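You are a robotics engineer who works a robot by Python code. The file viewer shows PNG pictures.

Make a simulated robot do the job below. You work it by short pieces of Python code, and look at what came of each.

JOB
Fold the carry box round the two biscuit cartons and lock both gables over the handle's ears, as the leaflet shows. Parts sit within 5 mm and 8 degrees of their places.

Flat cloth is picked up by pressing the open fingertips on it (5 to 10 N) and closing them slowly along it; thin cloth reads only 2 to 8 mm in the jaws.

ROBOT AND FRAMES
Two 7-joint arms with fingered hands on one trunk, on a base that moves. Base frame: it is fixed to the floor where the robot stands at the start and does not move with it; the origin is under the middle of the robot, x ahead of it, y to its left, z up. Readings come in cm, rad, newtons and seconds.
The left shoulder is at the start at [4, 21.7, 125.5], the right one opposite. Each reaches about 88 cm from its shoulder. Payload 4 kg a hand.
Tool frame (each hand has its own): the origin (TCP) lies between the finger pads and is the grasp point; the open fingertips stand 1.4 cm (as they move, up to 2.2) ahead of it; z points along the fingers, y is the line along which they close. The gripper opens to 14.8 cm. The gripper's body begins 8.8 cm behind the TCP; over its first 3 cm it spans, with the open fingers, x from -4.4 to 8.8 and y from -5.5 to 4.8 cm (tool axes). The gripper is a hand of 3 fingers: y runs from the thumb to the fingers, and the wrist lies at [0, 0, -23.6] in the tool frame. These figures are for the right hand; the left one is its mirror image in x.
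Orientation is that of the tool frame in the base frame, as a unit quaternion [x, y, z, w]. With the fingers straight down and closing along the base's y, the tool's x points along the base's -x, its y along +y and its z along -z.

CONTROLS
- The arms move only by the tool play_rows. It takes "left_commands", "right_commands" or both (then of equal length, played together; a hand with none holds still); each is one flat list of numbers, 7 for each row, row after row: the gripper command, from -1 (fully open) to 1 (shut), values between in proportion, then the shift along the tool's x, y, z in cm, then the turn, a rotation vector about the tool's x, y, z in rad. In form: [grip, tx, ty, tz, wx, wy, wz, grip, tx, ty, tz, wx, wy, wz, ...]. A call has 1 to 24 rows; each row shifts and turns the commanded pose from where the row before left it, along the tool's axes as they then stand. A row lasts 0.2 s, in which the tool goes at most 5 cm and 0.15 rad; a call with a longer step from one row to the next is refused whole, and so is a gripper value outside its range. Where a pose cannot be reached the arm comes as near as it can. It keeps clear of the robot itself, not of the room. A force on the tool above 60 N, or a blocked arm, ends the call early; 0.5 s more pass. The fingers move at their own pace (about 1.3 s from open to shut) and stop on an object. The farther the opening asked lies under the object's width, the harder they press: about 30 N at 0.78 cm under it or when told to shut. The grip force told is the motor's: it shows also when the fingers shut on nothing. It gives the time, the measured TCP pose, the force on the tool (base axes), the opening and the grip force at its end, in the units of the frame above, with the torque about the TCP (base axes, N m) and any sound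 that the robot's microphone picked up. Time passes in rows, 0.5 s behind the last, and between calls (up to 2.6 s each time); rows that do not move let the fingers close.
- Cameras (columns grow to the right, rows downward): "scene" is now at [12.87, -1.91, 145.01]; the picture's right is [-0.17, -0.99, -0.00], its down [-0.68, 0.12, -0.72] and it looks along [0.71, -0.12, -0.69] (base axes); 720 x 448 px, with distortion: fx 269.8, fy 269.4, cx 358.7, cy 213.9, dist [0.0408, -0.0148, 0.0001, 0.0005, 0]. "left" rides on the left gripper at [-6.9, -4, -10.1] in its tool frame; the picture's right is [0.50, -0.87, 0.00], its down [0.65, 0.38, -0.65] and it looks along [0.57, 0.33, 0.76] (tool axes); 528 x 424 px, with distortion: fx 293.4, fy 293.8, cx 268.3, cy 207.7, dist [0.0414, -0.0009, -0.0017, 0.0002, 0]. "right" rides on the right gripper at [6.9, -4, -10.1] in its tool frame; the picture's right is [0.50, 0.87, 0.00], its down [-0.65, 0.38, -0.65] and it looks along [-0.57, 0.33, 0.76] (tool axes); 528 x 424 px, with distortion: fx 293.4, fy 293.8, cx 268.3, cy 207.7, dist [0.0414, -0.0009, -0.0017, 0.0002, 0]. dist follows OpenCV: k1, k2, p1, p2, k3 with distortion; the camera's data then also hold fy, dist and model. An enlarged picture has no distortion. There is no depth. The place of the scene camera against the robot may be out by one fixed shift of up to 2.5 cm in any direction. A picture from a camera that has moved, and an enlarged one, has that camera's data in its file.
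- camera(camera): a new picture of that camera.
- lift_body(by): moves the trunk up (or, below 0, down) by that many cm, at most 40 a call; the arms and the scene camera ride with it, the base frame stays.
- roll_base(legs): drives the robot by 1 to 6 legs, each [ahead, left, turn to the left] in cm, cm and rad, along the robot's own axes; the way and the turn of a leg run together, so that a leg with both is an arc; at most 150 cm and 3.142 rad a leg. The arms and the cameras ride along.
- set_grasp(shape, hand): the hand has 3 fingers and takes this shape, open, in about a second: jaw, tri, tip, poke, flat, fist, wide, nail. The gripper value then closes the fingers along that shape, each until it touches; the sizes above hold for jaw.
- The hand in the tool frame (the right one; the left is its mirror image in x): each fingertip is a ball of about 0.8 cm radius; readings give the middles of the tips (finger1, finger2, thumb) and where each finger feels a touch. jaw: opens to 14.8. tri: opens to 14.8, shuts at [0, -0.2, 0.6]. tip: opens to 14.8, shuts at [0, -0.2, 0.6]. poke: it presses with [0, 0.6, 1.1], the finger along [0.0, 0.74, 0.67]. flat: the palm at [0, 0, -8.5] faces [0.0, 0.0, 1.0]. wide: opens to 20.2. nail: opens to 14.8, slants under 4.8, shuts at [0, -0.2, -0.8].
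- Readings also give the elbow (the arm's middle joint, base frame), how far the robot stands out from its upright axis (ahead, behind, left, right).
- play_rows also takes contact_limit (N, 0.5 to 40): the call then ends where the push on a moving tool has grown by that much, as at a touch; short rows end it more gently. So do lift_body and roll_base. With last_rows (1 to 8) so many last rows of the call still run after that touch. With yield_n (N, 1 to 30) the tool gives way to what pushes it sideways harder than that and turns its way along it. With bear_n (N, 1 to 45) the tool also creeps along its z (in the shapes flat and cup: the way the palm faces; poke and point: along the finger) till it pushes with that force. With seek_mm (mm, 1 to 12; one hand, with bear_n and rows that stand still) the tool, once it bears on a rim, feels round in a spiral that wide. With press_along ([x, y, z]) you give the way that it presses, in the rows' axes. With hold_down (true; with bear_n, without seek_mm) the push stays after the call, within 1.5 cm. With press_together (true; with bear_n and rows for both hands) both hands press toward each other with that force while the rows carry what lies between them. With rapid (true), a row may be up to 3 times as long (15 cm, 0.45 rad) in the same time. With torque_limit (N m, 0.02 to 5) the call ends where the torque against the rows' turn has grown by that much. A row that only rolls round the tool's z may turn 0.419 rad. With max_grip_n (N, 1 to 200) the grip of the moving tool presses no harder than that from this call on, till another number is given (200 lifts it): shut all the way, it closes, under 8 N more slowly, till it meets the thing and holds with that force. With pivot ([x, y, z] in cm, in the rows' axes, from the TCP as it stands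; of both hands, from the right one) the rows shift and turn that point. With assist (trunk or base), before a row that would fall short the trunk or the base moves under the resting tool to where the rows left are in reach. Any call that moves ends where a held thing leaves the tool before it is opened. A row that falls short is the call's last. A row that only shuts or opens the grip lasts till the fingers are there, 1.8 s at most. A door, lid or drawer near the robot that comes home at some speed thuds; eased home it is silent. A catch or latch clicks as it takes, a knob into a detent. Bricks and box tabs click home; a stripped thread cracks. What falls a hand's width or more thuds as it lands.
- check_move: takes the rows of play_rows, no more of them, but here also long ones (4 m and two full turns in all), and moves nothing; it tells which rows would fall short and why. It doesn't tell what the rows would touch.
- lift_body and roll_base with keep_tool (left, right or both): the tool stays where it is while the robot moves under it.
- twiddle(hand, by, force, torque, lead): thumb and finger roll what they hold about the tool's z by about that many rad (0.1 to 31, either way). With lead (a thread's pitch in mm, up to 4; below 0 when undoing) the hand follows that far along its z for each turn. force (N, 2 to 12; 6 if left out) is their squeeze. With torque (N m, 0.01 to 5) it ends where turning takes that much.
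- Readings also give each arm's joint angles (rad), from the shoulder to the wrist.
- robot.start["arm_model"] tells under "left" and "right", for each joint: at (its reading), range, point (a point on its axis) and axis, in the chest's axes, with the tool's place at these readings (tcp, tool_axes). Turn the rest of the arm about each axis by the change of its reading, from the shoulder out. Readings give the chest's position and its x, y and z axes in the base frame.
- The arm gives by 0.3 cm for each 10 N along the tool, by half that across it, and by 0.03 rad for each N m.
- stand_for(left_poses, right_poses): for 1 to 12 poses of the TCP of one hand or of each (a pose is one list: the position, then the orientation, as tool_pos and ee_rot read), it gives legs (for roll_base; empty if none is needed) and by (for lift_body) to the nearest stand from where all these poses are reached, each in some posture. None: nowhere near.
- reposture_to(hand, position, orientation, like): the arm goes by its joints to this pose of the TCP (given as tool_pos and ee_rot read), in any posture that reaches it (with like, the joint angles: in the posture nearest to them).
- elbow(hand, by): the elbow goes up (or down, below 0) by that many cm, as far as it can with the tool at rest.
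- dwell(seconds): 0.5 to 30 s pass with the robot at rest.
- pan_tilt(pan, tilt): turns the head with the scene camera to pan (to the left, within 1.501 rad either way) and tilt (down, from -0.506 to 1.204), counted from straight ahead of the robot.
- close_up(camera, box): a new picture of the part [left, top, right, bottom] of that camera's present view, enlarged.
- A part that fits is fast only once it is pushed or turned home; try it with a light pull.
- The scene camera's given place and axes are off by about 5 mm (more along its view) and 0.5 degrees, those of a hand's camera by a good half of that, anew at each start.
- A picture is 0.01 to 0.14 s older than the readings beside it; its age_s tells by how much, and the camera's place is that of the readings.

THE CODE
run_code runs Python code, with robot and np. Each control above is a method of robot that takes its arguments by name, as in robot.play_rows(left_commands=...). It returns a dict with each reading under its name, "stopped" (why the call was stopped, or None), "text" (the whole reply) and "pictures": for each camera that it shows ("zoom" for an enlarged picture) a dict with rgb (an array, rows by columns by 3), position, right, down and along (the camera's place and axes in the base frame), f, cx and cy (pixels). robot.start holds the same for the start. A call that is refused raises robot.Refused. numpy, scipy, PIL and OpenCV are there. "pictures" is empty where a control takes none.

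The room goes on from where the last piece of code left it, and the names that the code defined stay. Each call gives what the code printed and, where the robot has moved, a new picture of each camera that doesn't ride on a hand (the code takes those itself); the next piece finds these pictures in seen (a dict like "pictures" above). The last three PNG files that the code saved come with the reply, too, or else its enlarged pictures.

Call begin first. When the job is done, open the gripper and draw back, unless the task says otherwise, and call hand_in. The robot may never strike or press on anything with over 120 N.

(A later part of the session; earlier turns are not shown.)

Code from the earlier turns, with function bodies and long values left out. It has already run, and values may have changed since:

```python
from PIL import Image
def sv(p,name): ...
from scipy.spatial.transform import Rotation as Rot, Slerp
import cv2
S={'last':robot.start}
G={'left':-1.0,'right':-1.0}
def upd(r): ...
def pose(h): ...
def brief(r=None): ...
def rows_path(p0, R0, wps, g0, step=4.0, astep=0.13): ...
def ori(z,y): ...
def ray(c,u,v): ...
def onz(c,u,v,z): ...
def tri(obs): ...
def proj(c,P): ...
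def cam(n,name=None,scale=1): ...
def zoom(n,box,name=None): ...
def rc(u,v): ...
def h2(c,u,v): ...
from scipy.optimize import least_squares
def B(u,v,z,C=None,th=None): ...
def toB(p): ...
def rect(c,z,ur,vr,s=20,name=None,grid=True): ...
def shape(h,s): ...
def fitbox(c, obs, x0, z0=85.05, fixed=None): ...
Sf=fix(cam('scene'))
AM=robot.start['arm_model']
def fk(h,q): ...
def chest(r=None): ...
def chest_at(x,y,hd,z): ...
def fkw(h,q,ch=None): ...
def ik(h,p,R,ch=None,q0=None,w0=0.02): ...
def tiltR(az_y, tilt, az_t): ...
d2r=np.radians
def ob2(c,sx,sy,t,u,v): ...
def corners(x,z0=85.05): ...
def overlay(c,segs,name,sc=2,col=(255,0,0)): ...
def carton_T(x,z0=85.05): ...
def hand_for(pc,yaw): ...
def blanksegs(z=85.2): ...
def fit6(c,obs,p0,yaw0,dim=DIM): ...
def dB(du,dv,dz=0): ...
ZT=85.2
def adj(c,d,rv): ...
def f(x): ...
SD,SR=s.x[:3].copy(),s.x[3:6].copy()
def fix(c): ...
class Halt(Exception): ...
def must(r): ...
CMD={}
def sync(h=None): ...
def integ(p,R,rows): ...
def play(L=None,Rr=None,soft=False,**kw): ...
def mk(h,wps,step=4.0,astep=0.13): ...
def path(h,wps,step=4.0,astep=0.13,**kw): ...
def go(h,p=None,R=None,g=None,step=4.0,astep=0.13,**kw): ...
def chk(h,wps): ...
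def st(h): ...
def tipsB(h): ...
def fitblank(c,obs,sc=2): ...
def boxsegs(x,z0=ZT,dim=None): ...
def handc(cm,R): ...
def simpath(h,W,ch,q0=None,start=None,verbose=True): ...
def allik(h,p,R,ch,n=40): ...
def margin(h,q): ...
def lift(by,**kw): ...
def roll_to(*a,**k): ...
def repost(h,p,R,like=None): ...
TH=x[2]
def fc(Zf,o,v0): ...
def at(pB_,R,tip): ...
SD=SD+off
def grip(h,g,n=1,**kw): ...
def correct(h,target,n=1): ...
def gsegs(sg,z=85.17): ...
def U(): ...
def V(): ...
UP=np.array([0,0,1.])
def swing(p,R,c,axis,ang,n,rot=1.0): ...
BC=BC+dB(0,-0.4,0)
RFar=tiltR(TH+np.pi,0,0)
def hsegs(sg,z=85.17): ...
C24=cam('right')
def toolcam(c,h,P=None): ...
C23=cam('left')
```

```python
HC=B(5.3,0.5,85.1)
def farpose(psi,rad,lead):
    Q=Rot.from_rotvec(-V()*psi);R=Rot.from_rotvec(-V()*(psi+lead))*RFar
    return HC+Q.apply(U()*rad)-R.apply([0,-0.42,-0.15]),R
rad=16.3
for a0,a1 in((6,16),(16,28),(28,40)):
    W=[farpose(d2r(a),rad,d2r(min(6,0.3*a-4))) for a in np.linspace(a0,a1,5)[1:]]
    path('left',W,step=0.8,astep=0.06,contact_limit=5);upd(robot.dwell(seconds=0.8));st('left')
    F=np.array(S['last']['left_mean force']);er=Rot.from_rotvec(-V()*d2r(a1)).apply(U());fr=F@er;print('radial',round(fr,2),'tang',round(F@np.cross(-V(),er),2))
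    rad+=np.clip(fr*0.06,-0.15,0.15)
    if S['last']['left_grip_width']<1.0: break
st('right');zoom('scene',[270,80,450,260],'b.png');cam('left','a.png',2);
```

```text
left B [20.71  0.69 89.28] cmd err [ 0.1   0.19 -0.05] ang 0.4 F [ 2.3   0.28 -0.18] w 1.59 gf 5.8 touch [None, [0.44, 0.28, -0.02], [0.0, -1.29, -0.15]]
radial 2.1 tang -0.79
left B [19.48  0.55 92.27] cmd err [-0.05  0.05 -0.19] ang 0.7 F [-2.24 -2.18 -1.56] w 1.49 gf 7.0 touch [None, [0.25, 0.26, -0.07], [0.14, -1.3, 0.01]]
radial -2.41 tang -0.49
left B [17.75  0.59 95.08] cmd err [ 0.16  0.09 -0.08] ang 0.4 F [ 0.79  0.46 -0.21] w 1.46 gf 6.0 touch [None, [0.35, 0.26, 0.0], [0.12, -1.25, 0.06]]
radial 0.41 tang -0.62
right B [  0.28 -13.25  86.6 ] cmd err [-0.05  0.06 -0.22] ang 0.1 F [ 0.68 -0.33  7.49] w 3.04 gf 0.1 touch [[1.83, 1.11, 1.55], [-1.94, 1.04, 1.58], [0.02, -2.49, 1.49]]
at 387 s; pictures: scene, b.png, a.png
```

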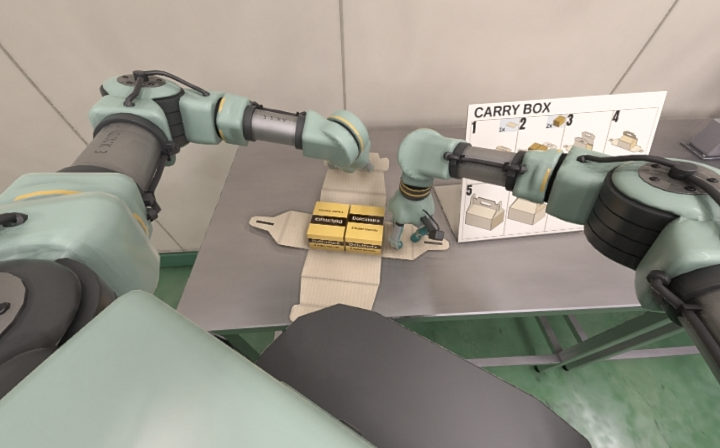

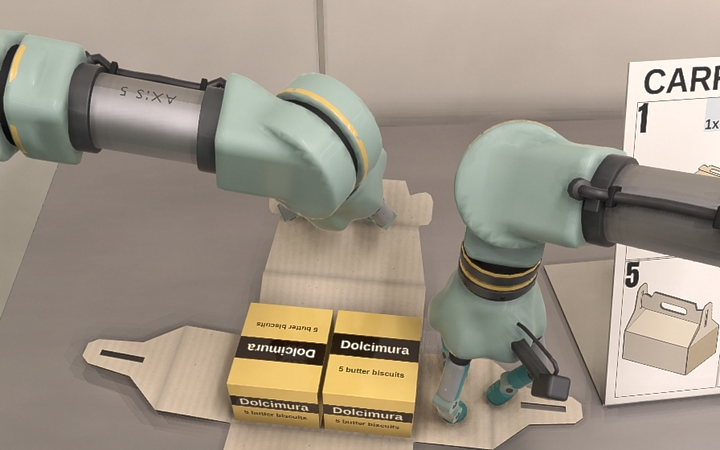

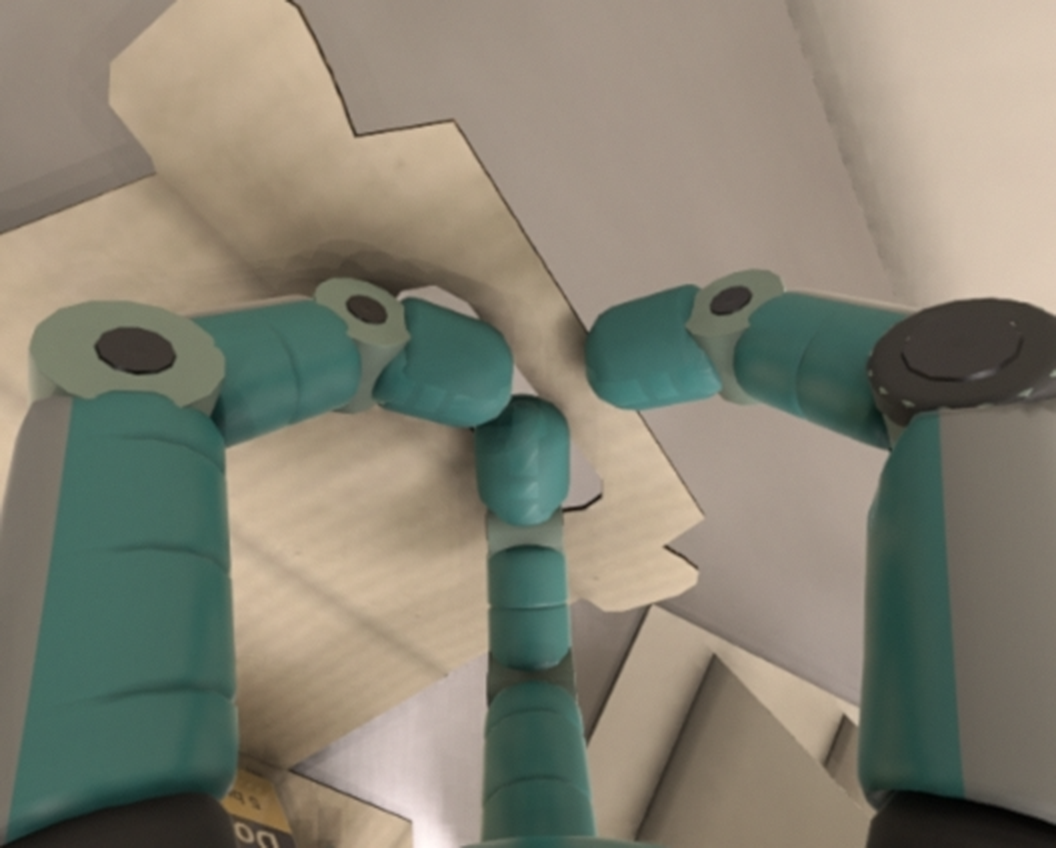

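```python
for a0,a1,ld in((40,52,5),(52,64,3),(64,76,0)):
    W=[farpose(d2r(a),rad,d2r(ld)) for a in np.linspace(a0,a1,5)[1:]]
    if not chk('left',W): break
    path('left',W,step=0.8,astep=0.06,contact_limit=5);upd(robot.dwell(seconds=0.8));st('left')
    F=np.array(S['last']['left_mean force']);er=Rot.from_rotvec(-V()*d2r(a1)).apply(U());fr=F@er;print('radial',round(fr,2),'tang',round(F@np.cross(-V(),er),2),S['last']['left_joint angles'])
    rad+=np.clip(fr*0.05,-0.12,0.12)
    if S['last']['left_grip_width']<1.0: break
st('right');zoom('scene',[270,80,450,260],'b.png');cam('left','a.png',2);cam('right','c.png',2);
```

```text
every row is in reach
left B [15.27  0.42 97.64] cmd err [ 0.03 -0.08  0.12] ang 0.5 F [-1.16 -0.51 -1.78] w 1.47 gf 6.7 touch [None, [0.45, 0.26, -0.04], [0.16, -1.27, -0.04]]
radial -2.06 tang -0.25 [1.372, 0.923, -1.709, 2.169, 0.902, -1.866, -0.796]
every row is in reach
left B [12.46  0.59 99.31] cmd err [0.08 0.09 0.09] ang 0.2 F [ 0.73  0.74 -0.49] w 1.47 gf 5.7 touch [None, [0.41, 0.19, 0.0], [0.05, -1.32, 0.04]]
radial -0.17 tang -0.77 [1.302, 0.913, -1.745, 2.304, 0.784, -2.129, -0.586]
every row is in reach
left B [  9.34   0.61 100.45] cmd err [0.08 0.11 0.08] ang 0.3 F [1.43 0.28 2.44] w 1.47 gf 6.2 touch [None, [0.2, 0.18, -0.01], [0.0, -1.41, 0.05]]
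radial 2.7 tang -0.74 [1.168, 0.883, -1.728, 2.396, 0.7, -2.417, -0.435]
right B [  0.21 -13.43  86.77] cmd err [-0.12 -0.12 -0.05] ang 0.2 F [-0.48 -0.21  7.5 ] w 2.96 gf 0.0 touch [[1.92, 1.09, 1.46], None, [-0.08, -2.48, 1.45]]
at 396 s; pictures: scene, b.png, a.png, c.png
```

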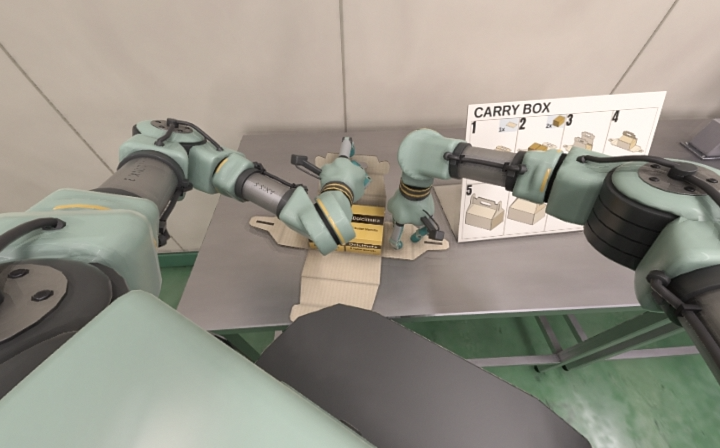

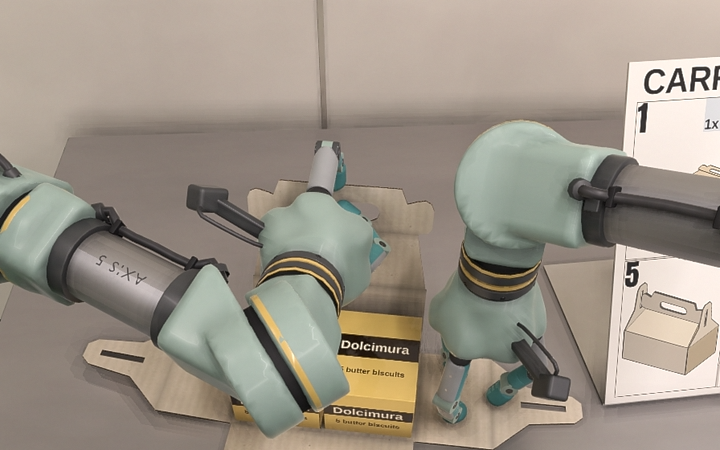

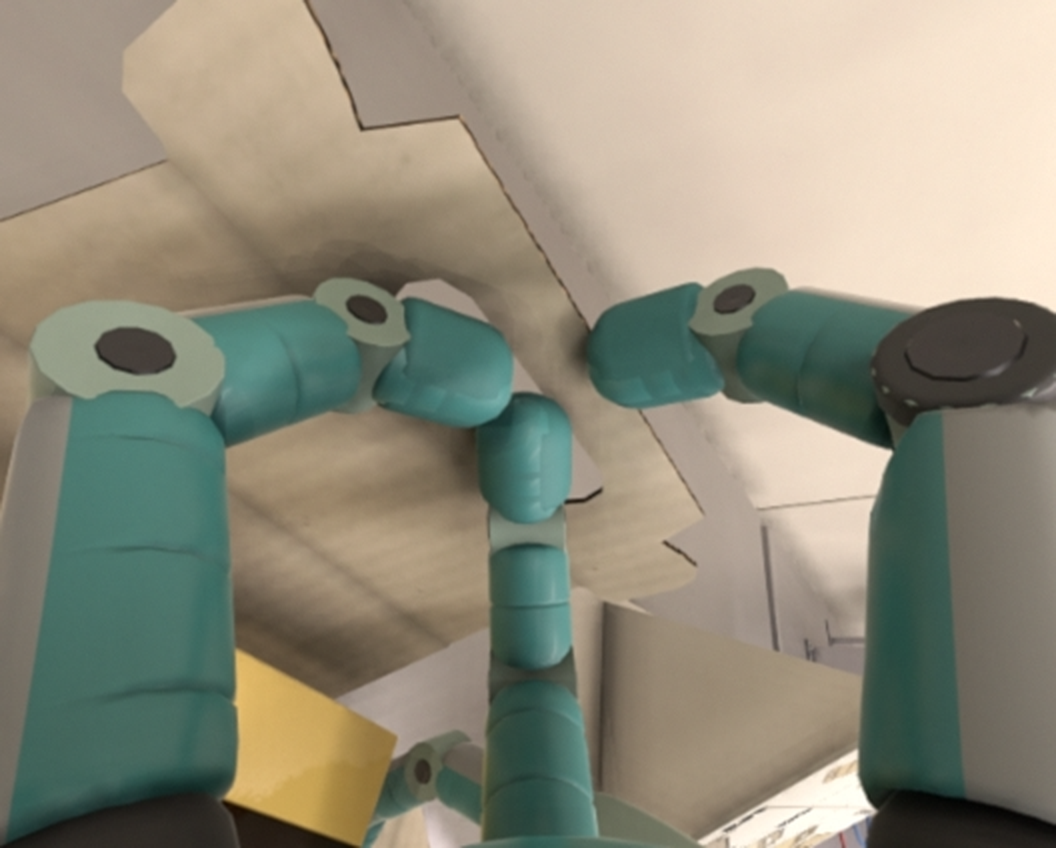

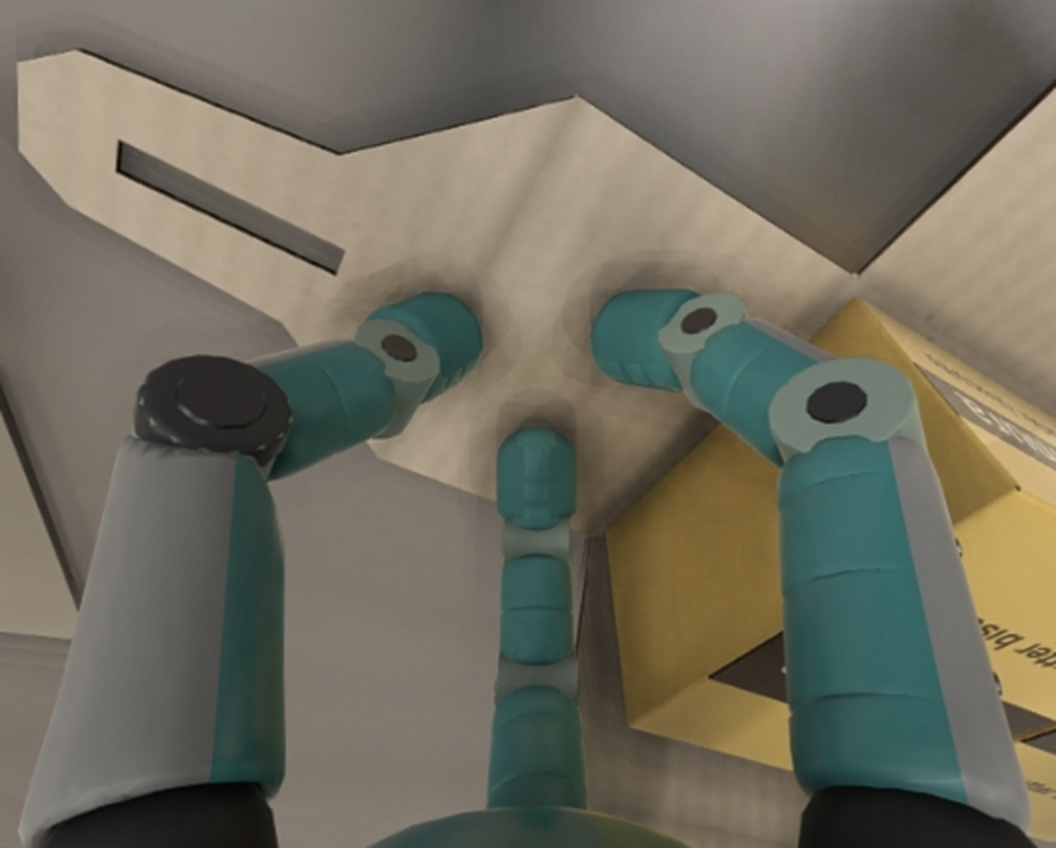

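```python
print(rad)
for a0,a1,h0,h1 in((76,84,76,74),(84,92,74,70)):
    W=[farpose(d2r(a),rad,d2r(hh-a)) for a,hh in zip(np.linspace(a0,a1,4)[1:],np.linspace(h0,h1,4)[1:])]
    if not chk('left',W): break
    path('left',W,step=0.7,astep=0.06,contact_limit=5);upd(robot.dwell(seconds=0.8));st('left');cur=(a1,h1)
    F=np.array(S['last']['left_mean force']);er=Rot.from_rotvec(-V()*d2r(a1)).apply(U());fr=F@er;print('radial',round(fr,2),'tang',round(F@np.cross(-V(),er),2),S['last']['left_joint angles'])
    rad+=np.clip(fr*0.05,-0.12,0.12)
    if S['last']['left_grip_width']<1.0: break
zoom('scene',[270,100,450,280],'b.png');cam('left','a.png',2);
```

```text
16.31435146819685
every row is in reach
STOP stopped in row 4 (left hand): the held thing left the tool; the commanded pose is now the measured one
t 397.4 stopped stopped in row 4 (left hand): the held thing left the tool; the commanded pose is now the measured one
  left [ 76.98 -15.16 100.29] y [-0.25  0.04 -0.97] z [ 0.96 -0.14 -0.25] F [-0.1  0.3  0.1] w 0.85 gf 5.9
  right [ 66.51 -27.88  86.74] y [0.14 0.99 0.  ] z [ 0.  0. -1.] F [-0.9  0.2  7.1] w 3.14 gf 0.1
  * right_touch: [[1.86, 0.95, 1.47], [-1.83, 1.01, 1.57], [0.06, -2.53, 1.43]]
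Traceback (most recent call last):
  File "code75", line 6, in <module>
    path('left',W,step=0.7,astep=0.06,contact_limit=5);upd(robot.dwell(seconds=0.8));st('left');cur=(a1,h1)
    ~~~~^^^^^^^^^^^^^^^^^^^^^^^^^^^^^^^^^^^^^^^^^^^^^^
  File "code41", line 39, in path
    return play(rows,None,**kw) if h=='left' else play(None,rows,**kw)
           ~~~~^^^^^^^^^^^^^^^^
  File "code41", line 28, in play
    brief(r); raise Halt(r['stopped'])
              ^^^^^^^^^^^^^^^^^^^^^^^^
Halt: stopped in row 4 (left hand): the held thing left the tool; the commanded pose is now the measured one
at 398 s; pictures: scene
```

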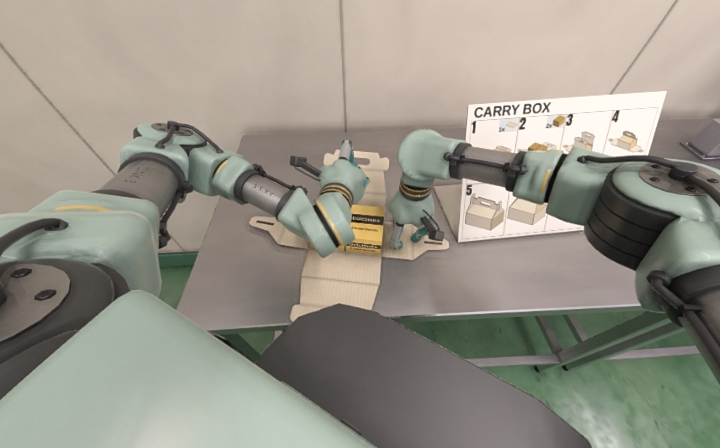

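```python
W=[(B(9,5,104),Rot.from_rotvec(-V()*d2r(62))*RFar,0.3),(B(8,17,106),Rot.from_rotvec(-V()*d2r(10))*RFar)]
if chk('left',W): path('left',W,step=2,astep=0.1)
st('left');st('right')
C25=cam('left','a.png',2);Z8=zoom('scene',[240,120,460,320]);Image.fromarray(Z8['rgb']).resize((1440,900),Image.LANCZOS).save('b.png')
```

```text
every row is in reach
left B [  8.04  16.88 106.22] cmd err [ 0.04 -0.12  0.22] ang 0.3 F [ 0.2 -0.5 -0.1] w 5.05 gf 0.0 touch None
right B [  0.25 -13.45  86.79] cmd err [-0.08 -0.14 -0.03] ang 0.2 F [-0.6 -0.3  9.4] w 2.83 gf 0.0 touch [[1.81, 1.07, 1.5], [-1.89, 0.95, 1.53], [-0.05, -2.4, 1.42]]
at 401 s; pictures: scene, a.png, b.png
```

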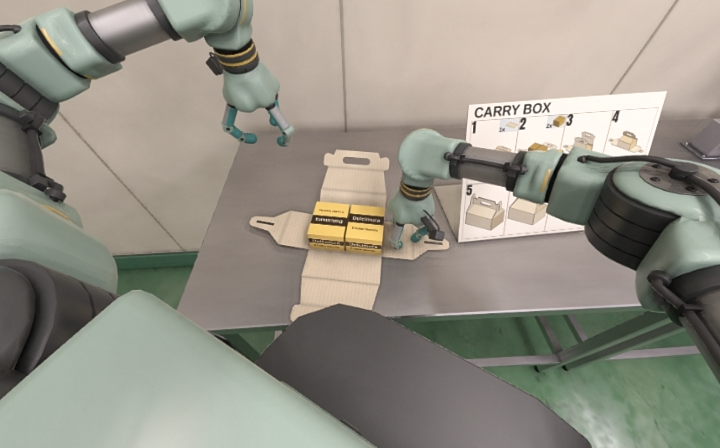

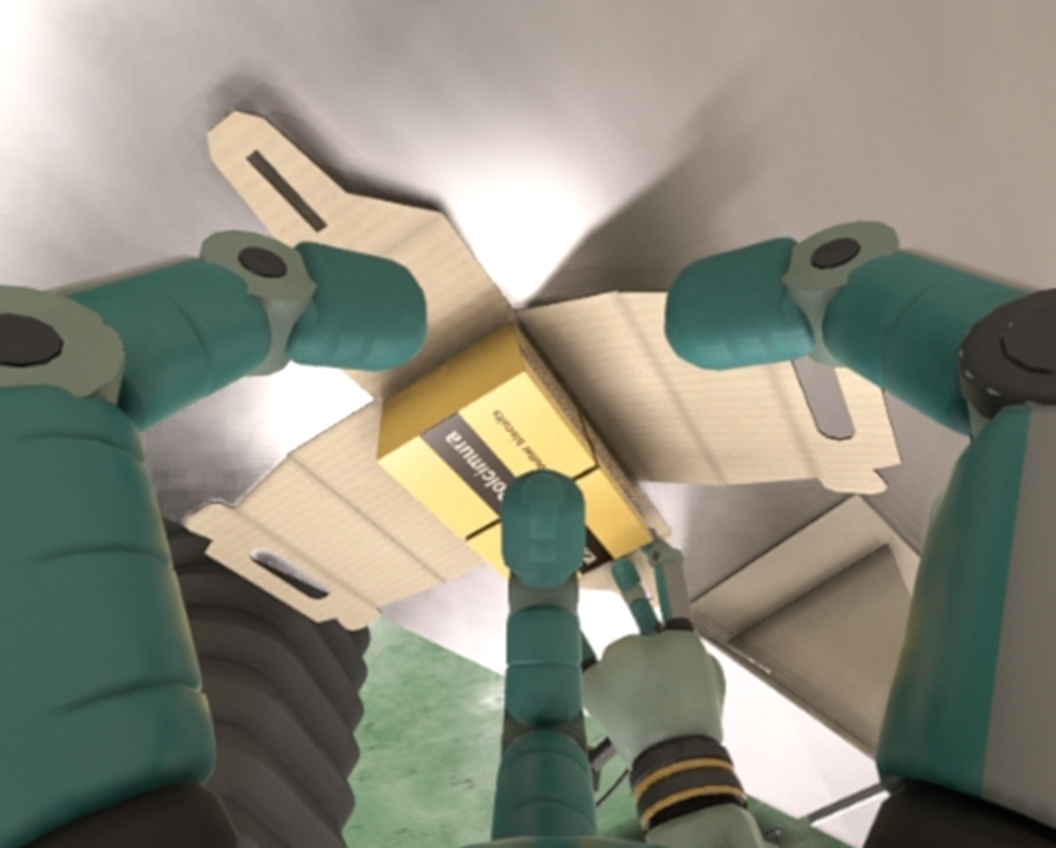

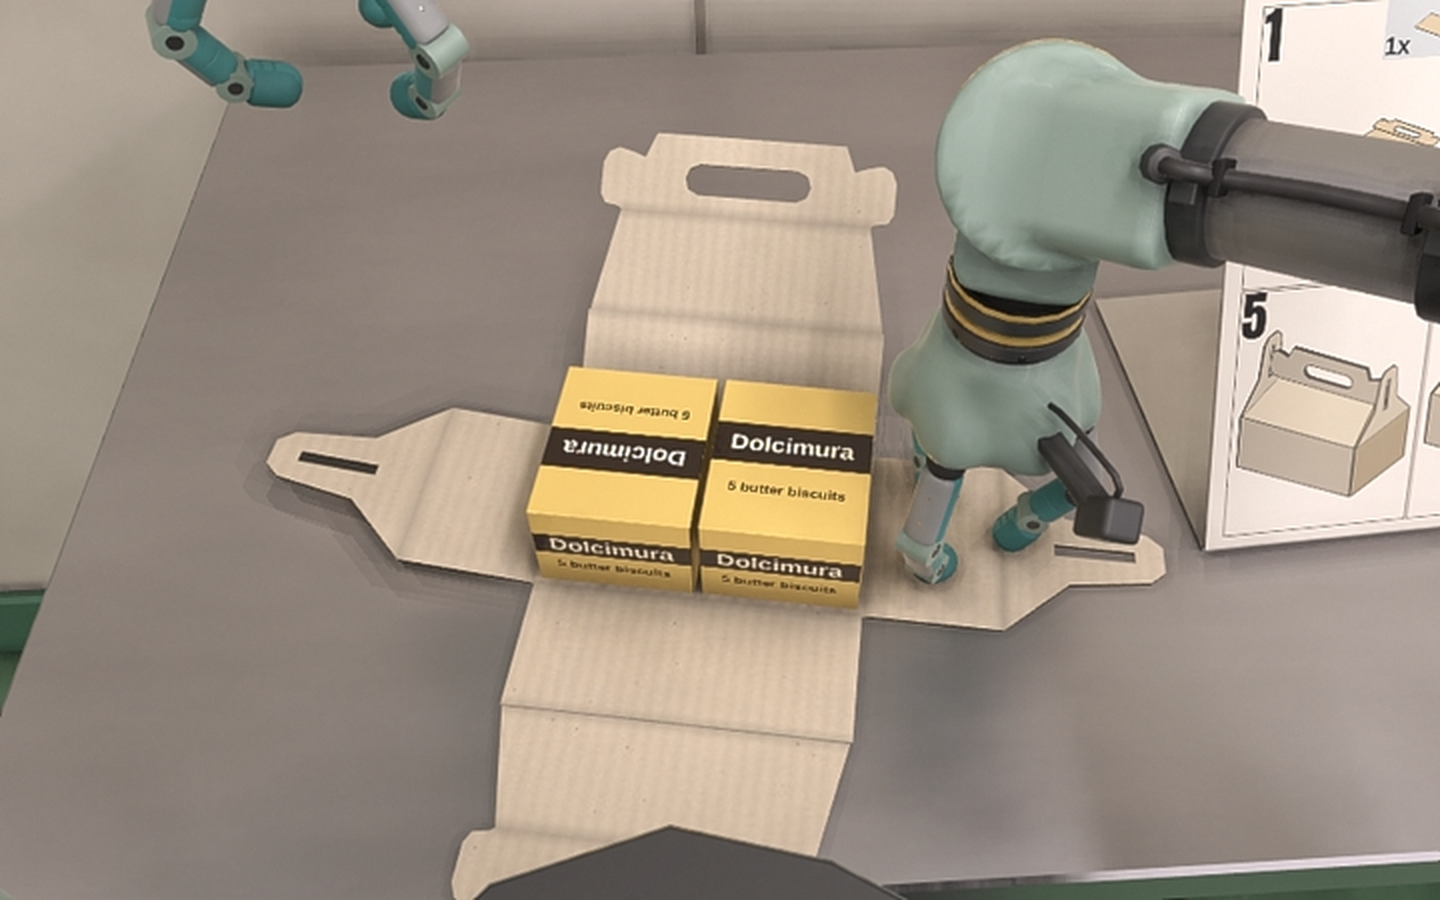

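```python
A_,WH,RF_,HH=5.16,6.98,5.99,4.52;L_,EH=8.55,7.1
ST=dict(far=[0.6,0,0],near=[0,0,0],left=[0.13,0],right=[0,0])
def chainp(s,lens,angs):
    x=z=0;a=0
    for i,(l,t) in enumerate(zip(lens,angs)):
        a+=t;d=s if i==len(lens)-1 else min(s,l);x+=d*np.cos(a);z+=d*np.sin(a);s-=d
        if s<=0:break
    return x,z
def MP(side,s,w,st_=None,C=None,th=None):
    st_=st_ or ST
    if side in('far','near'):
        x,z=chainp(s,(WH,RF_,HH),st_[side]);return B((A_+x)*(1 if side=='far' else -1),w,85.15+z,C,th)
    x,z=chainp(s,(EH,8.45),st_[side]);return B(w,(L_+x)*(1 if side=='left' else -1),85.15+z,C,th)
S1,S2,S3=WH,WH+RF_,WH+RF_+HH
LO=[(0,8.5),(S1,8.45),(S2,7.21),(S2+.17,8.0),(S2+.5,8.45),(S2+3.0,8.45),(S2+3.6,7.75),(S2+3.15,6.1),(S3,5.45)]
EO=[(0,5.16),(EH,5.16),(EH+3.35,2.13),(EH+7.65,1.55),(EH+8.4,0.8)]
def modelsegs(st_=None,sides=('far','near','left','right')):
    L=[]
    def poly(side,P): 
        Q=[MP(side,a,b,st_) for a,b in P];L.extend(zip(Q[:-1],Q[1:]))
    for sd in sides:
        if sd in('far','near'):
            poly(sd,LO+[(a,-b) for a,b in LO[::-1]]+[LO[0]]);poly(sd,[(S1,8.45),(S1,-8.45)]);poly(sd,[(S2,7.2),(S2,-7.2)])
            poly(sd,[(S2+1.15,2.8),(S2+2.03,3.55),(S2+2.9,2.8),(S2+2.9,-2.8),(S2+2.03,-3.55),(S2+1.15,-2.8),(S2+1.15,2.8)])
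        else:
            poly(sd,EO+[(a,-b) for a,b in EO[::-1]]+[EO[0]]);poly(sd,[(EH,5.16),(EH,-5.16)])
            poly(sd,[(EH+2.68,.34),(EH+6.89,.34),(EH+6.89,-.34),(EH+2.68,-.34),(EH+2.68,.34)])
    return L
def fitmodel(obs,free,pose_free=True,scene=None,apply=True,wp=0.0):
    # obs: (cam or 'S:'cam, side, s, w, u, v) ; free: list of (side,idx); scene: raw scene cams whose correction is fitted too
    global BC,TH,SD,SR
    def unpack(x):
        st_={k:list(v) for k,v in ST.items()}
        for (sd,i),a in zip(free,x[9:]): st_[sd][i]=a
        return st_
    x0=np.r_[BC[0],BC[1],TH,SD,SR,[ST[sd][i] for sd,i in free]]
    def f(x):
        st_=unpack(x);o=[]
        for c,sd,s_,w,u,v in obs:
            if c.get('scene'): c=adj(c,x[3:6],x[6:9])
            o+=list(proj(c,MP(sd,s_,w,st_,x[:2],x[2]))[0]-h2(c,u,v)[1:])
        o+=list((x[:3]-x0[:3])*np.array([1,1,20])*(wp if pose_free else 1e3))
        o+=list((x[3:9]-x0[3:9])*(np.array([.2,.2,.2,60,60,60]) if scene else 1e4))
        o+=list((x[9:]-x0[9:])*0.3)
        return o
    s=least_squares(f,x0);st_=unpack(s.x)
    print('dpose',toB(np.r_[s.x[:2],0])[:2],round(np.degrees(s.x[2]-TH),2),'TH',round(np.degrees(s.x[2]),2),{k:np.round(np.degrees(v),1).tolist() for k,v in st_.items()},'res',round(np.abs(s.fun[:2*len(obs)]).max(),1), ('scene',s.x[3:6],np.degrees(s.x[6:9])) if scene else '')
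    if apply:
        BC=np.array([s.x[0],s.x[1],ZT]);TH=s.x[2];SD=s.x[3:6].copy();SR=s.x[6:9].copy();ST.update(st_)
    return s
def sc(c): c=dict(c);c['scene']=True;return c
Zs=sc(Z8)
obs=[(Zs,'near',0,8.5,533,582),(Zs,'near',0,-8.5,862,616),(Zs,'near',S1,8.45,500,704),(Zs,'near',S1,-8.45,854,742),(Zs,'right',EH,-5.16,1003,629),(Zs,'right',EH+3.35,-2.13,1070,586),(Zs,'right',EH+6.89,.34,1133,551),
(Zs,'left',EH,-5.16,400,559),(Zs,'left',EH,5.16,453,408),(Zs,'left',EH+6.89,.34,305,451),(Zs,'left',EH+2.68,-.34,374,474),
(Zs,'far',S1,8.45,589,308),(Zs,'far',S1,-8.45,882,335),(Zs,'far',S2,7.21,621,207),(Zs,'far',S2,-7.21,872,226),(Zs,'far',S3,5.45,657,134),(Zs,'far',S3,-5.45,847,147),
(C25,'far',0,8.5,521,306),(C25,'far',S1,8.45,614,291),(C25,'far',S3,-5.45,901,463),(C25,'far',S2,-7.21,816,479),(C25,'near',0,8.5,374,398),(C25,'near',S1,8.45,289,454),(C25,'left',EH,5.16,442,212),(C25,'left',EH+6.89,.34,256,150),(C25,'left',EH+2.68,-.34,318,232),(C25,'near',S3,5.45,205,552),
(C23,'far0',S3,5.45,420,51),(C23,'far0',S3,-5.45,660,447),(C24,'right',EH,-5.16,576,66),(C24,'right',EH+6.89,-.34,179,108),(C24,'right',0,-5.16,826,230)]
obs=[o for o in obs if o[1]!='far0']
s=fitmodel(obs,[('far',0),('far',1),('far',2),('left',0),('left',1)],scene=True)
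overlay(fix(Z8),modelsegs(),'b.png');overlay(C25,modelsegs(),'a.png')
```

```text
dpose [0.16 0.16] 0.32 TH -8.02 {'far': [38.4, 1.3, -1.6], 'near': [0.0, 0.0, 0.0], 'left': [8.2, 1.9], 'right': [0.0, 0.0]} res 4.3 ('scene', array([-0.66, -0.  , -1.51]), array([ 0.05,  0.81, -0.4 ]))
at 401 s; pictures: b.png, a.png
```

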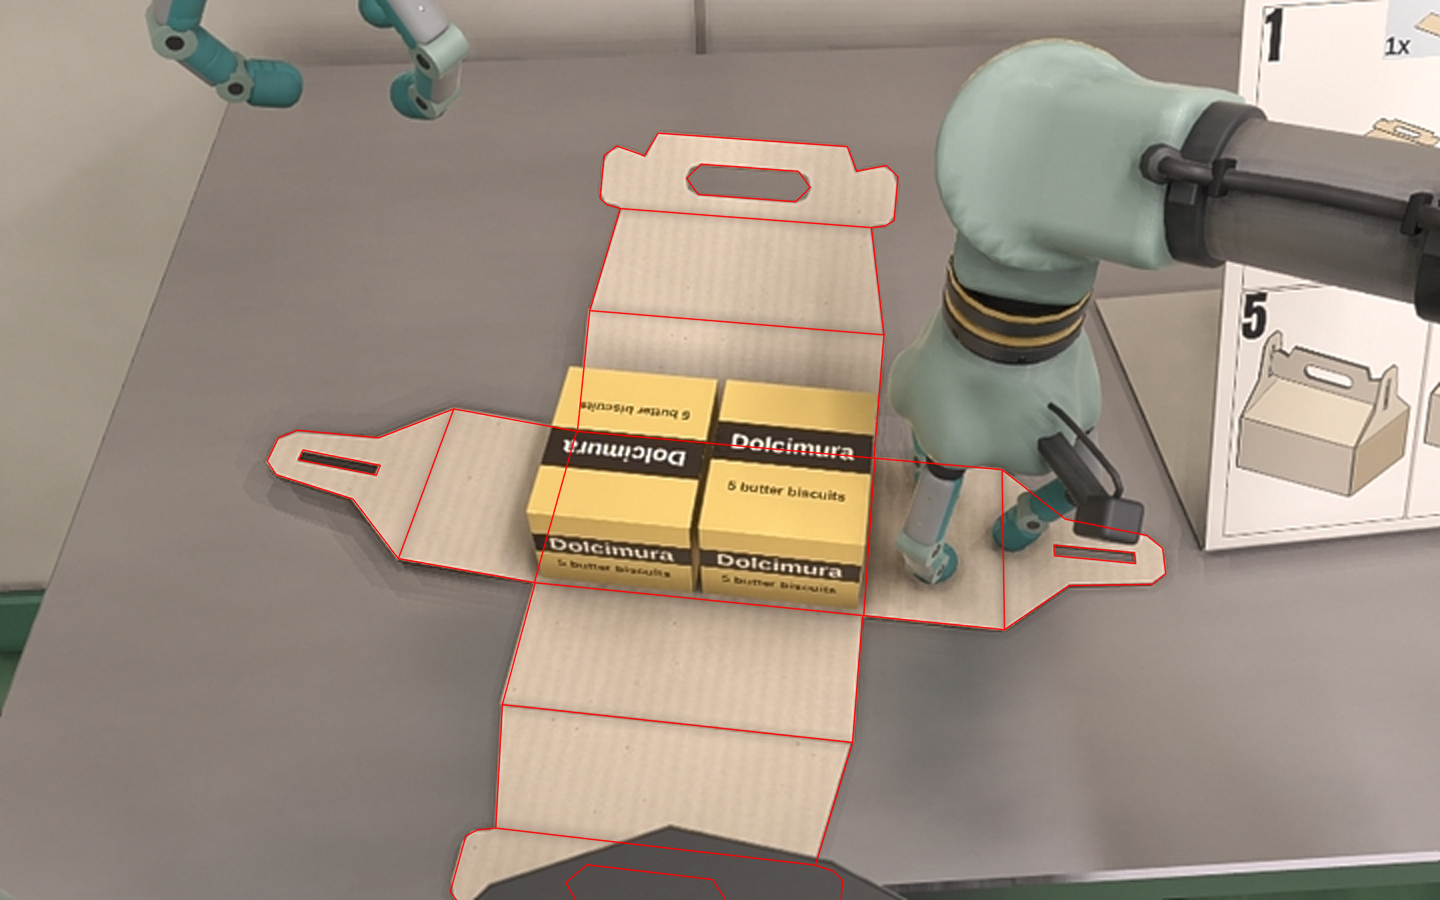

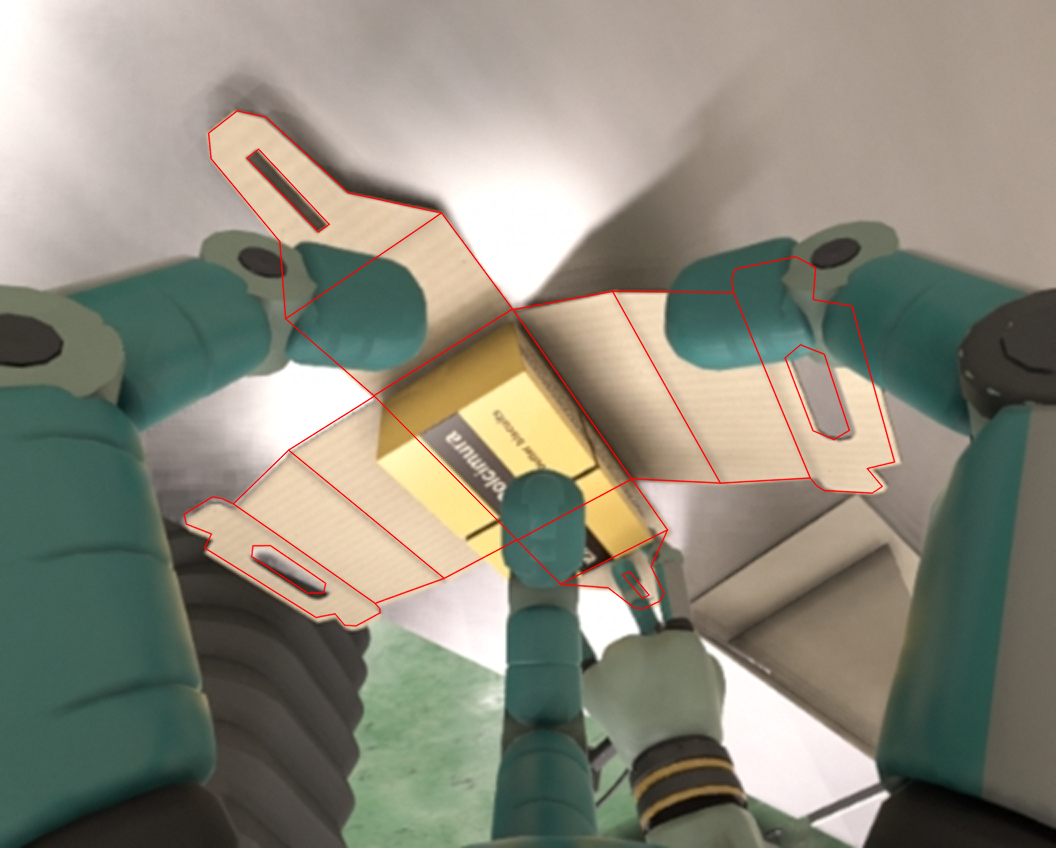

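```python
RT_=toolcam(C24,'right',CMD['right'])
RT_=toolcam(cam('right'),'right')
def joint(c,u,v,dirv,off=1.0):
    o,w=ray(*h2(c,u,v));dirv=np.array(dirv,float);n=np.cross(dirv,[0,0,1.]);n*=np.sign(n@o)
    t=(off-o@n)/(w@n);p=o+w*t;return round(p@dirv,2),round(p[2],2)
th=[0,-1,0];f1L=[-.866,.5,0];f1R=[.866,.5,0]
print('8.2',joint(RT_,103,228,th),joint(RT_,72,388,th),joint(RT_,963,228,f1R),joint(RT_,1003,390,f1R))
print('7.0',joint(RT_,155,252,th),joint(RT_,20,388,th),joint(RT_,935,240,f1R),joint(RT_,1025,390,f1R))
print('6.0',joint(RT_,226,282,th),joint(RT_,40,392,th),joint(RT_,882,257,f1R),joint(RT_,1010,390,f1R))
print('4.7',joint(RT_,284,305,th),joint(RT_,80,388,th),joint(RT_,852,262,f1R),joint(RT_,992,386,f1R))
print('2.3',joint(RT_,398,348,th),joint(RT_,220,395,th),joint(RT_,696,320,f1R),joint(RT_,833,402,f1R))
print('nail3.2',joint(RT_,286,304,th),joint(RT_,90,388,th),joint(RT_,786,310,f1R),joint(RT_,1000,390,f1R))
Sx=fix(cam('scene'))
print('leaflet',toB(onz(Sx,459,242,85.1)),toB(onz(Sx,627,227,85.1)),toB(np.array([82.07,-39.3,111.34])),toB(np.array([85.18,-38.28,85])))
print('plate',toB(tri([(Sx,341,304),(Sf,445,366)])[0]) if False else '')
```

```text
8.2 (np.float64(7.29), np.float64(-2.16)) (np.float64(6.19), np.float64(-5.01)) (np.float64(7.45), np.float64(-2.28)) (np.float64(6.42), np.float64(-5.17))
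7.0 (np.float64(6.64), np.float64(-2.19)) (np.float64(6.53), np.float64(-5.24)) (np.float64(7.11), np.float64(-2.27)) (np.float64(6.57), np.float64(-5.26))
6.0 (np.float64(5.71), np.float64(-2.16)) (np.float64(6.38), np.float64(-5.2)) (np.float64(6.5), np.float64(-2.13)) (np.float64(6.47), np.float64(-5.2))
4.7 (np.float64(4.89), np.float64(-2.1)) (np.float64(6.14), np.float64(-4.98)) (np.float64(6.17), np.float64(-1.94)) (np.float64(6.37), np.float64(-5.07))
2.3 (np.float64(3.07), np.float64(-1.91)) (np.float64(4.95), np.float64(-4.35)) (np.float64(3.83), np.float64(-1.64)) (np.float64(4.98), np.float64(-4.49))
nail3.2 (np.float64(4.87), np.float64(-2.06)) (np.float64(6.07), np.float64(-4.93)) (np.float64(5.08), np.float64(-2.38)) (np.float64(6.4), np.float64(-5.16))
leaflet [  1.01 -26.54  85.1 ] [ 10.39 -67.3   85.1 ] [ 16.98 -22.73 111.34] [ 19.92 -21.29  85.  ]
plate
at 401 s; pictures: none, as the robot has not moved
```

```python
def g2r(g): return float(np.interp(g,[-1,-.5,0,.25,.5,.75,.9,1],[8.2,6.38,4.5,3.5,2.55,1.6,1.0,0.6]))
def r2g(r): return float(np.interp(r,[0.6,1.0,1.6,2.55,3.5,4.5,6.38,8.2],[1,.9,.75,.5,.25,0,-.5,-1]))
def handspheres(h,p,R,r,nail=False):
    sx=1 if h=='right' else -1;out=[]
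    xs=[0.6,2.3,4.7,6,8.2]
    mid=(np.interp(r,xs,[4.0,5.0,6.25,6.45,6.3]),np.interp(r,xs,[-4.0,-4.4,-5.0,-5.2,-5.1]))
    dis=(np.interp(r,xs,[2.1,3.5,5.5,6.1,7.4]),np.interp(r,xs,[-1.6,-1.8,-2.0,-2.15,-2.2]));tip=(r,0.6)
    if nail: tip=(r,-0.8);dis=(r+1.85,-2.1);mid=(min(6.3,r+3.0),-5.0)
    for nm_,d in(('f1',np.array([.866*sx,.5,0])),('f2',np.array([-.866*sx,.5,0])),('th',np.array([0,-1.,0]))):
        J=[d*a+[0,0,b] for a,b in(tip,dis,mid,(2.9,-9.5))];rad=[.8,1.0,1.25,1.25]
        out.append((nm_+'tip',J[0],.8))
        for k in range(3):
            for t in(.34,.67,1): out.append((nm_+'L%d'%k,J[k]+(J[k+1]-J[k])*t,rad[k]+(rad[k+1]-rad[k])*t))
        out.append(('body',d*2.3+[0,0,-11.2],2.8))
    out+=[('body',np.array([0,0,-12.6]),3.9),('neck',np.array([0,0,-16.5]),3.6),('neck',np.array([0,0,-19.5]),3.8),('wrist',np.array([0,0,-23.6]),5.8),('cam',np.array([7.3*sx,-4.25,-10.9]),2.1),('cam',np.array([5.3*sx,-3.1,-12]),1.5),('cam',np.array([6.5*sx,-3.8,-14]),1.0)]
    return [o[0] for o in out],R.apply(np.array([o[1] for o in out]))+p,np.array([o[2] for o in out])
from matplotlib.path import Path as MPath
```

```text
Traceback (most recent call last):
  File "code79", line 18, in <module>
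    from matplotlib.path import Path as MPath
ModuleNotFoundError: No module named 'matplotlib'
at 401 s; pictures: none, as the robot has not moved
```

```python
from scipy.spatial import cKDTree
def samp(outl,holes=(),d=0.3):
    P=np.array(outl+[(a,-b) for a,b in outl[::-1]],np.float32);out=[]
    for s_ in np.arange(0.01,P[:,0].max(),d):
        for w in np.arange(-8.4,8.5,d):
            if cv2.pointPolygonTest(P,(float(s_),float(w)),False)>=0 and not any(a<s_<b and abs(w)<c for a,b,c in holes): out.append((s_,w))
    for a,b in zip(P[:-1],P[1:]): out+=[tuple(x) for x in np.linspace(a,b,int(np.linalg.norm(b-a)/d)+2)]
    return np.array(out)
SL=samp(LO,[(S2+1.15,S2+2.9,3.3)]);SE=samp(EO)
def chainv(s,lens,angs):
    x=np.zeros_like(s);z=np.zeros_like(s);a=0;s=s.copy()
    for i,(l,t) in enumerate(zip(lens,angs)):
        a+=t;d=s if i==len(lens)-1 else np.minimum(s,l);x+=d*np.cos(a);z+=d*np.sin(a);s=s-d
    return x,z
def Bv(u,v,z): return np.c_[BC[0]+u*np.cos(TH)-v*np.sin(TH),BC[1]+u*np.sin(TH)+v*np.cos(TH),z]
def cloud(st_):
    D={}
    for sd,sg in(('far',1),('near',-1)):
        x,z=chainv(SL[:,0],(WH,RF_,HH),st_[sd]);D[sd]=Bv(sg*(A_+x),SL[:,1],85.1+z)
    for sd,sg in(('left',1),('right',-1)):
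        x,z=chainv(SE[:,0],(EH,8.45),st_[sd]);D[sd]=Bv(SE[:,1],sg*(L_+x),85.1+z)
    return D
_a,_b=np.meshgrid(np.linspace(0,1,50),np.linspace(0,1,60));_o=np.array([65.7,-40.8,85.1]);_t=np.array([82.07,-39.3,111.34]);_w=np.array([69.5,-82.4,85.1])-_o
LEAF=cKDTree(_o+_a.reshape(-1,1)*(_t-_o)+_b.reshape(-1,1)*_w)
def clear(h,p,R,r,st_=None,nail=False,other=None,skip=(),thr=2.5):
    nm_,C,rad=handspheres(h,p,R,r,nail);res={}
    def rec(k,d):
        d=np.array([99 if (k,n) in skip else x for n,x in zip(nm_,d)]);i=int(np.argmin(d))
        if d[i]<thr: res[k]=(nm_[i],round(float(d[i]),1))
    for sd,Pts in cloud(st_ or ST).items(): rec(sd,cKDTree(Pts).query(C)[0]-rad-0.08)
    rec('leaf',LEAF.query(C)[0]-rad)
    ex=np.maximum(47.0+(-2.1-C[:,1])*0.043-C[:,0],0);ey=np.maximum(C[:,1]-19.5,0);ez=C[:,2]-85.0
    rec('table',np.where((ex>0)|(ey>0),np.sqrt(ex**2+ey**2+np.maximum(ez,0)**2),ez)-rad)
    Cb=np.array([toB(c) for c in C]);q=np.abs(Cb-[0,0,88])-[4.9,8.2,2.85];rec('carton',np.linalg.norm(np.maximum(q,0),axis=1)+np.minimum(q.max(1),0)-rad)
    if other is not None:
        n2,C2_,r2=handspheres(*other);Dm=np.linalg.norm(C[:,None]-C2_[None],axis=2)-rad[:,None]-r2[None];i,j=np.unravel_index(Dm.argmin(),Dm.shape)
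        if Dm[i,j]<thr+2: res['hand']=(nm_[i],n2[j],round(float(Dm[i,j]),1))
    return res
def sideframe(sd,angs,s_):
    # point, outward normal and up-the-flap tangent (world) at s_ on a long flap
    st_=dict(ST);st_[sd]=angs;p=MP(sd,s_,0,st_);t=(MP(sd,s_+.01,0,st_)-p)/.01
    n=np.cross(V(),t) if sd=='far' else np.cross(t,V())
    return p-[0,0,0.05],n,t
def helper(angs,s_=S2+1.3,vc=6.3,r=2.2,pitch=20,yaw=0,gap=0.0):
    p,n,t=sideframe('far',angs,s_);ball=p+V()*vc+n*(0.88+gap)
    z=-V()*np.cos(d2r(yaw))+U()*np.sin(d2r(yaw));z=z*np.cos(d2r(pitch))-UP*np.sin(d2r(pitch))
    R=ori(z,-n);return ball-R.apply([0,-r,0.6]),R
print(sideframe('far',[0.67,0,0],13))
FA=[np.radians(a) for a in([38.4,1.3,-1.6],[50,6,0],[70,10,0],[92,10,0],[93,20,0])]
for pitch,yaw in((20,0),(25,10)):
    W=[helper(FA[0],vc=14,r=3,pitch=pitch,yaw=yaw,gap=.8)]+[helper(a,pitch=pitch,yaw=yaw) for a in FA]
    for a,(p,R) in zip([FA[0]]+FA,W): print(toB(p),clear('left',p,R,2.2,dict(ST,far=a),other=('right',*pose('right'),2.3),skip=[('far','thtip')]))
    simpath('left',W,chest(),start=pose('left'))
```

```text
(array([ 83.62, -16.56,  93.17]), array([ 0.61, -0.09, -0.78]), array([ 0.78, -0.11,  0.62]))
[15.38 13.78 95.11] {}
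[15.4   6.29 95.16] {'far': ('thL0', 0.1)}
[12.59  6.46 97.31] {'far': ('thL0', 0.2)}
[ 7.51  6.74 99.23] {'far': ('thL0', 0.3)}
[ 2.1   7.01 99.19] {'far': ('thL0', 0.4)}
[ 0.71  7.14 98.56] {'far': ('thL0', 0.5)}
    [ 0.7   0.96 -0.43  0.82  2.83 -1.91 -1.71] 0.0 elb [ 60.92  19.72 106.49]
    [ 0.66  0.91 -0.44  1.04  2.68 -1.66 -1.69] 0.0 elb [ 60.61  18.54 104.68]
    [ 0.52  0.97 -0.3   1.26  2.64 -1.6  -1.91] 0.0 elb [ 58.51  21.33 104.25]
    [ 0.28  1.   -0.07  1.54  2.59 -1.53 -2.19] 0.0 elb [ 54.81  24.78 103.25]
    [ 0.03  0.95  0.19  1.76  2.52 -1.55 -2.45] 0.0 elb [ 50.37  26.49 100.71]
    [-0.02  0.9   0.26  1.8   2.5  -1.6  -2.58] 0.0 elb [48.94 26.15 99.19]
[15.38 13.26 95.01] {}
[15.37  5.9  95.1 ] {'far': ('thL0', -0.1)}
[12.53  6.06 97.21] {'far': ('thL0', 0.0)}
[ 7.44  6.37 99.11] {'far': ('thL0', 0.2)}
[ 2.03  6.71 99.12] {'far': ('thL0', 0.3)}
[ 0.63  6.88 98.54] {'far': ('thL0', 0.4)}
    [ 0.63  1.18 -0.72  1.17  2.83 -1.32 -1.91] 0.0 elb [ 58.38  25.51 110.19]
    [ 0.68  1.12 -0.77  1.33  2.66 -1.12 -1.82] 0.0 elb [ 59.39  23.75 109.11]
    [ 0.58  1.2  -0.67  1.51  2.62 -1.05 -2.1 ] 0.0 elb [ 57.66  26.32 110.27]
    [ 0.34  1.34 -0.52  1.75  2.62 -0.89 -2.52] 0.0 elb [ 54.8   30.02 113.1 ]
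    [-0.24  1.37  0.01  1.95  2.54 -0.8  -2.86] 0.0 elb [ 51.12  32.76 113.61]
    [-0.36  1.31  0.15  1.99  2.47 -0.83 -2.96] 0.0 elb [ 49.58  33.18 111.92]
at 401 s; pictures: none, as the robot has not moved
```

```python
def ikm(h,p,R,ch,q0):
    lo,hi=np.array(AM[h]['range']).T;q0=np.clip(q0,lo+.031,hi-.031)
    def f(q):
        pp,RR,_=fkw(h,q,ch);m=np.minimum(q-lo,hi-q)
        return np.r_[pp-p,20*(Rot.from_matrix(RR)*R.inv()).as_rotvec(),0.05*(q-q0),0.15*np.maximum(0.5-m,0)]
    s=least_squares(f,q0,bounds=(lo+.03,hi-.03),max_nfev=40);return s.x,float(np.linalg.norm(s.fun[:6]))
def simm(h,W,ch,q):
    p0,R0=W[0];ms=9;em=0;qs=[]
    for p,R in W:
        n=max(1,int(np.ceil(max(np.linalg.norm(p-p0)/5,(R0.inv()*R).magnitude()/0.3))));rv=(R0.inv()*R).as_rotvec()
        for i in range(1,n+1):
            q,e=ikm(h,p0+(p-p0)*i/n,R0*Rot.from_rotvec(rv*i/n),ch,q);em=max(em,e);ms=min(ms,margin(h,q))
        p0,R0=p,R;qs.append(q)
    return round(ms,2),round(em,2),qs
def best(h,W,ch,n=14,show=3):
    sols=allik(h,*W[0],ch,n);seen_=[];res=[]
    for q in sols:
        if any(np.abs(q-x).max()<0.6 for x in seen_): continue
        seen_.append(q);res.append(simm(h,W,ch,q))
    res.sort(key=lambda r:(r[1]>0.1,-r[0]))
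    for m,e,qs in res[:show]: print('  ',m,e,qs[0],qs[-1],'elb',fkw(h,qs[0],ch)[2][3],fkw(h,qs[-1],ch)[2][3])
    return res
for flip in(0,1):
  for pitch,yaw in((20,0),(30,0)):
    W=[helper(FA[0],vc=14,r=3,pitch=pitch,yaw=yaw,gap=.8)]+[helper(a,pitch=pitch,yaw=yaw) for a in FA]
    if flip: W=[(p,R*Rot.from_rotvec([0,0,np.pi])) for p,R in W]
    print(flip,pitch,yaw);best('left',W,chest())
```

```text
0 20 0
   0.71 0.0 [ 1.21  1.11 -1.7   0.82 -0.6   1.65 -0.02] [ 1.09  1.5  -1.55  1.8  -0.46  0.92 -0.91] elb [ 63.15  20.93 114.43] [ 54.59  31.32 118.89]
   0.71 0.0 [ 0.7   0.97 -0.46  0.82 -1.51  1.9   0.19] [-0.06  1.02  0.17  1.8  -1.41  1.42 -0.4 ] elb [ 60.95  19.87 106.71] [ 49.43  28.56 102.52]
   0.35 0.0 [ 0.68  0.71  0.31  0.82  2.48 -2.42 -1.3 ] [ 0.12  0.64  0.47  1.8   2.5  -2.05 -2.25] elb [ 61.2   13.94 102.07] [48.97 19.12 93.52]
0 30 0
   0.63 0.0 [ 1.17  1.17 -1.47  0.99 -0.89  1.5   0.22] [ 1.04  1.52 -1.38  1.88 -0.81  0.89 -0.5 ] elb [ 62.22  22.61 115.13] [ 54.27  31.6  119.44]
   0.63 0.0 [ 0.73  1.04 -0.56  0.99 -1.53  1.76  0.34] [-0.03  1.23  0.02  1.88 -1.35  1.25 -0.24] elb [ 60.75  21.5  108.47] [ 51.66  30.86 109.12]
   0.41 0.0 [ 0.63  0.84 -0.01  0.99  2.46 -2.11 -1.43] [ 0.14  0.74  0.38  1.88  2.43 -2.03 -2.13] elb [ 60.51  17.61 103.68] [50.64 21.14 95.95]
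1 20 0
   0.33 0.0 [ 0.66  0.77  0.16  0.82  2.53 -2.28  1.74] [ 0.12  0.65  0.46  1.8   2.5  -2.04  0.88] elb [ 60.96  15.48 102.71] [48.97 19.27 93.61]
   0.18 0.0 [1.5  0.54 2.38 0.82 0.7  2.61 2.02] [1.83 0.31 2.36 1.8  0.51 2.44 0.24] elb [ 68.69   5.43 117.23] [ 68.15  -2.69 128.09]
   0.03 0.0 [ 1.44  1.07 -2.22  0.82 -0.28  1.67  2.96] [ 1.56  1.49 -2.06  1.8  -0.39  0.91  2.18] elb [ 64.44  19.53 117.09] [ 55.05  31.03 119.93]
1 30 0
   0.35 0.0 [ 1.57  0.42  2.21  0.99 -0.38 -2.51  0.84] [ 1.83  0.17  2.21  1.88 -0.7  -2.43 -0.99] elb [ 69.02   1.31 119.62] [ 67.01  -7.53 128.76]
   0.34 0.0 [1.58 0.43 2.23 0.99 0.78 2.48 2.02] [1.84 0.18 2.22 1.88 0.59 2.4  0.31] elb [ 69.04   1.52 119.9 ] [ 67.02  -7.2  129.12]
   0.33 0.0 [ 0.65  0.92 -0.19  0.99  2.53 -1.97  1.61] [ 0.13  0.77  0.36  1.88  2.42 -1.98  0.98] elb [ 60.49  19.26 105.2 ] [50.59 21.93 96.52]
at 401 s; pictures: none, as the robot has not moved
```

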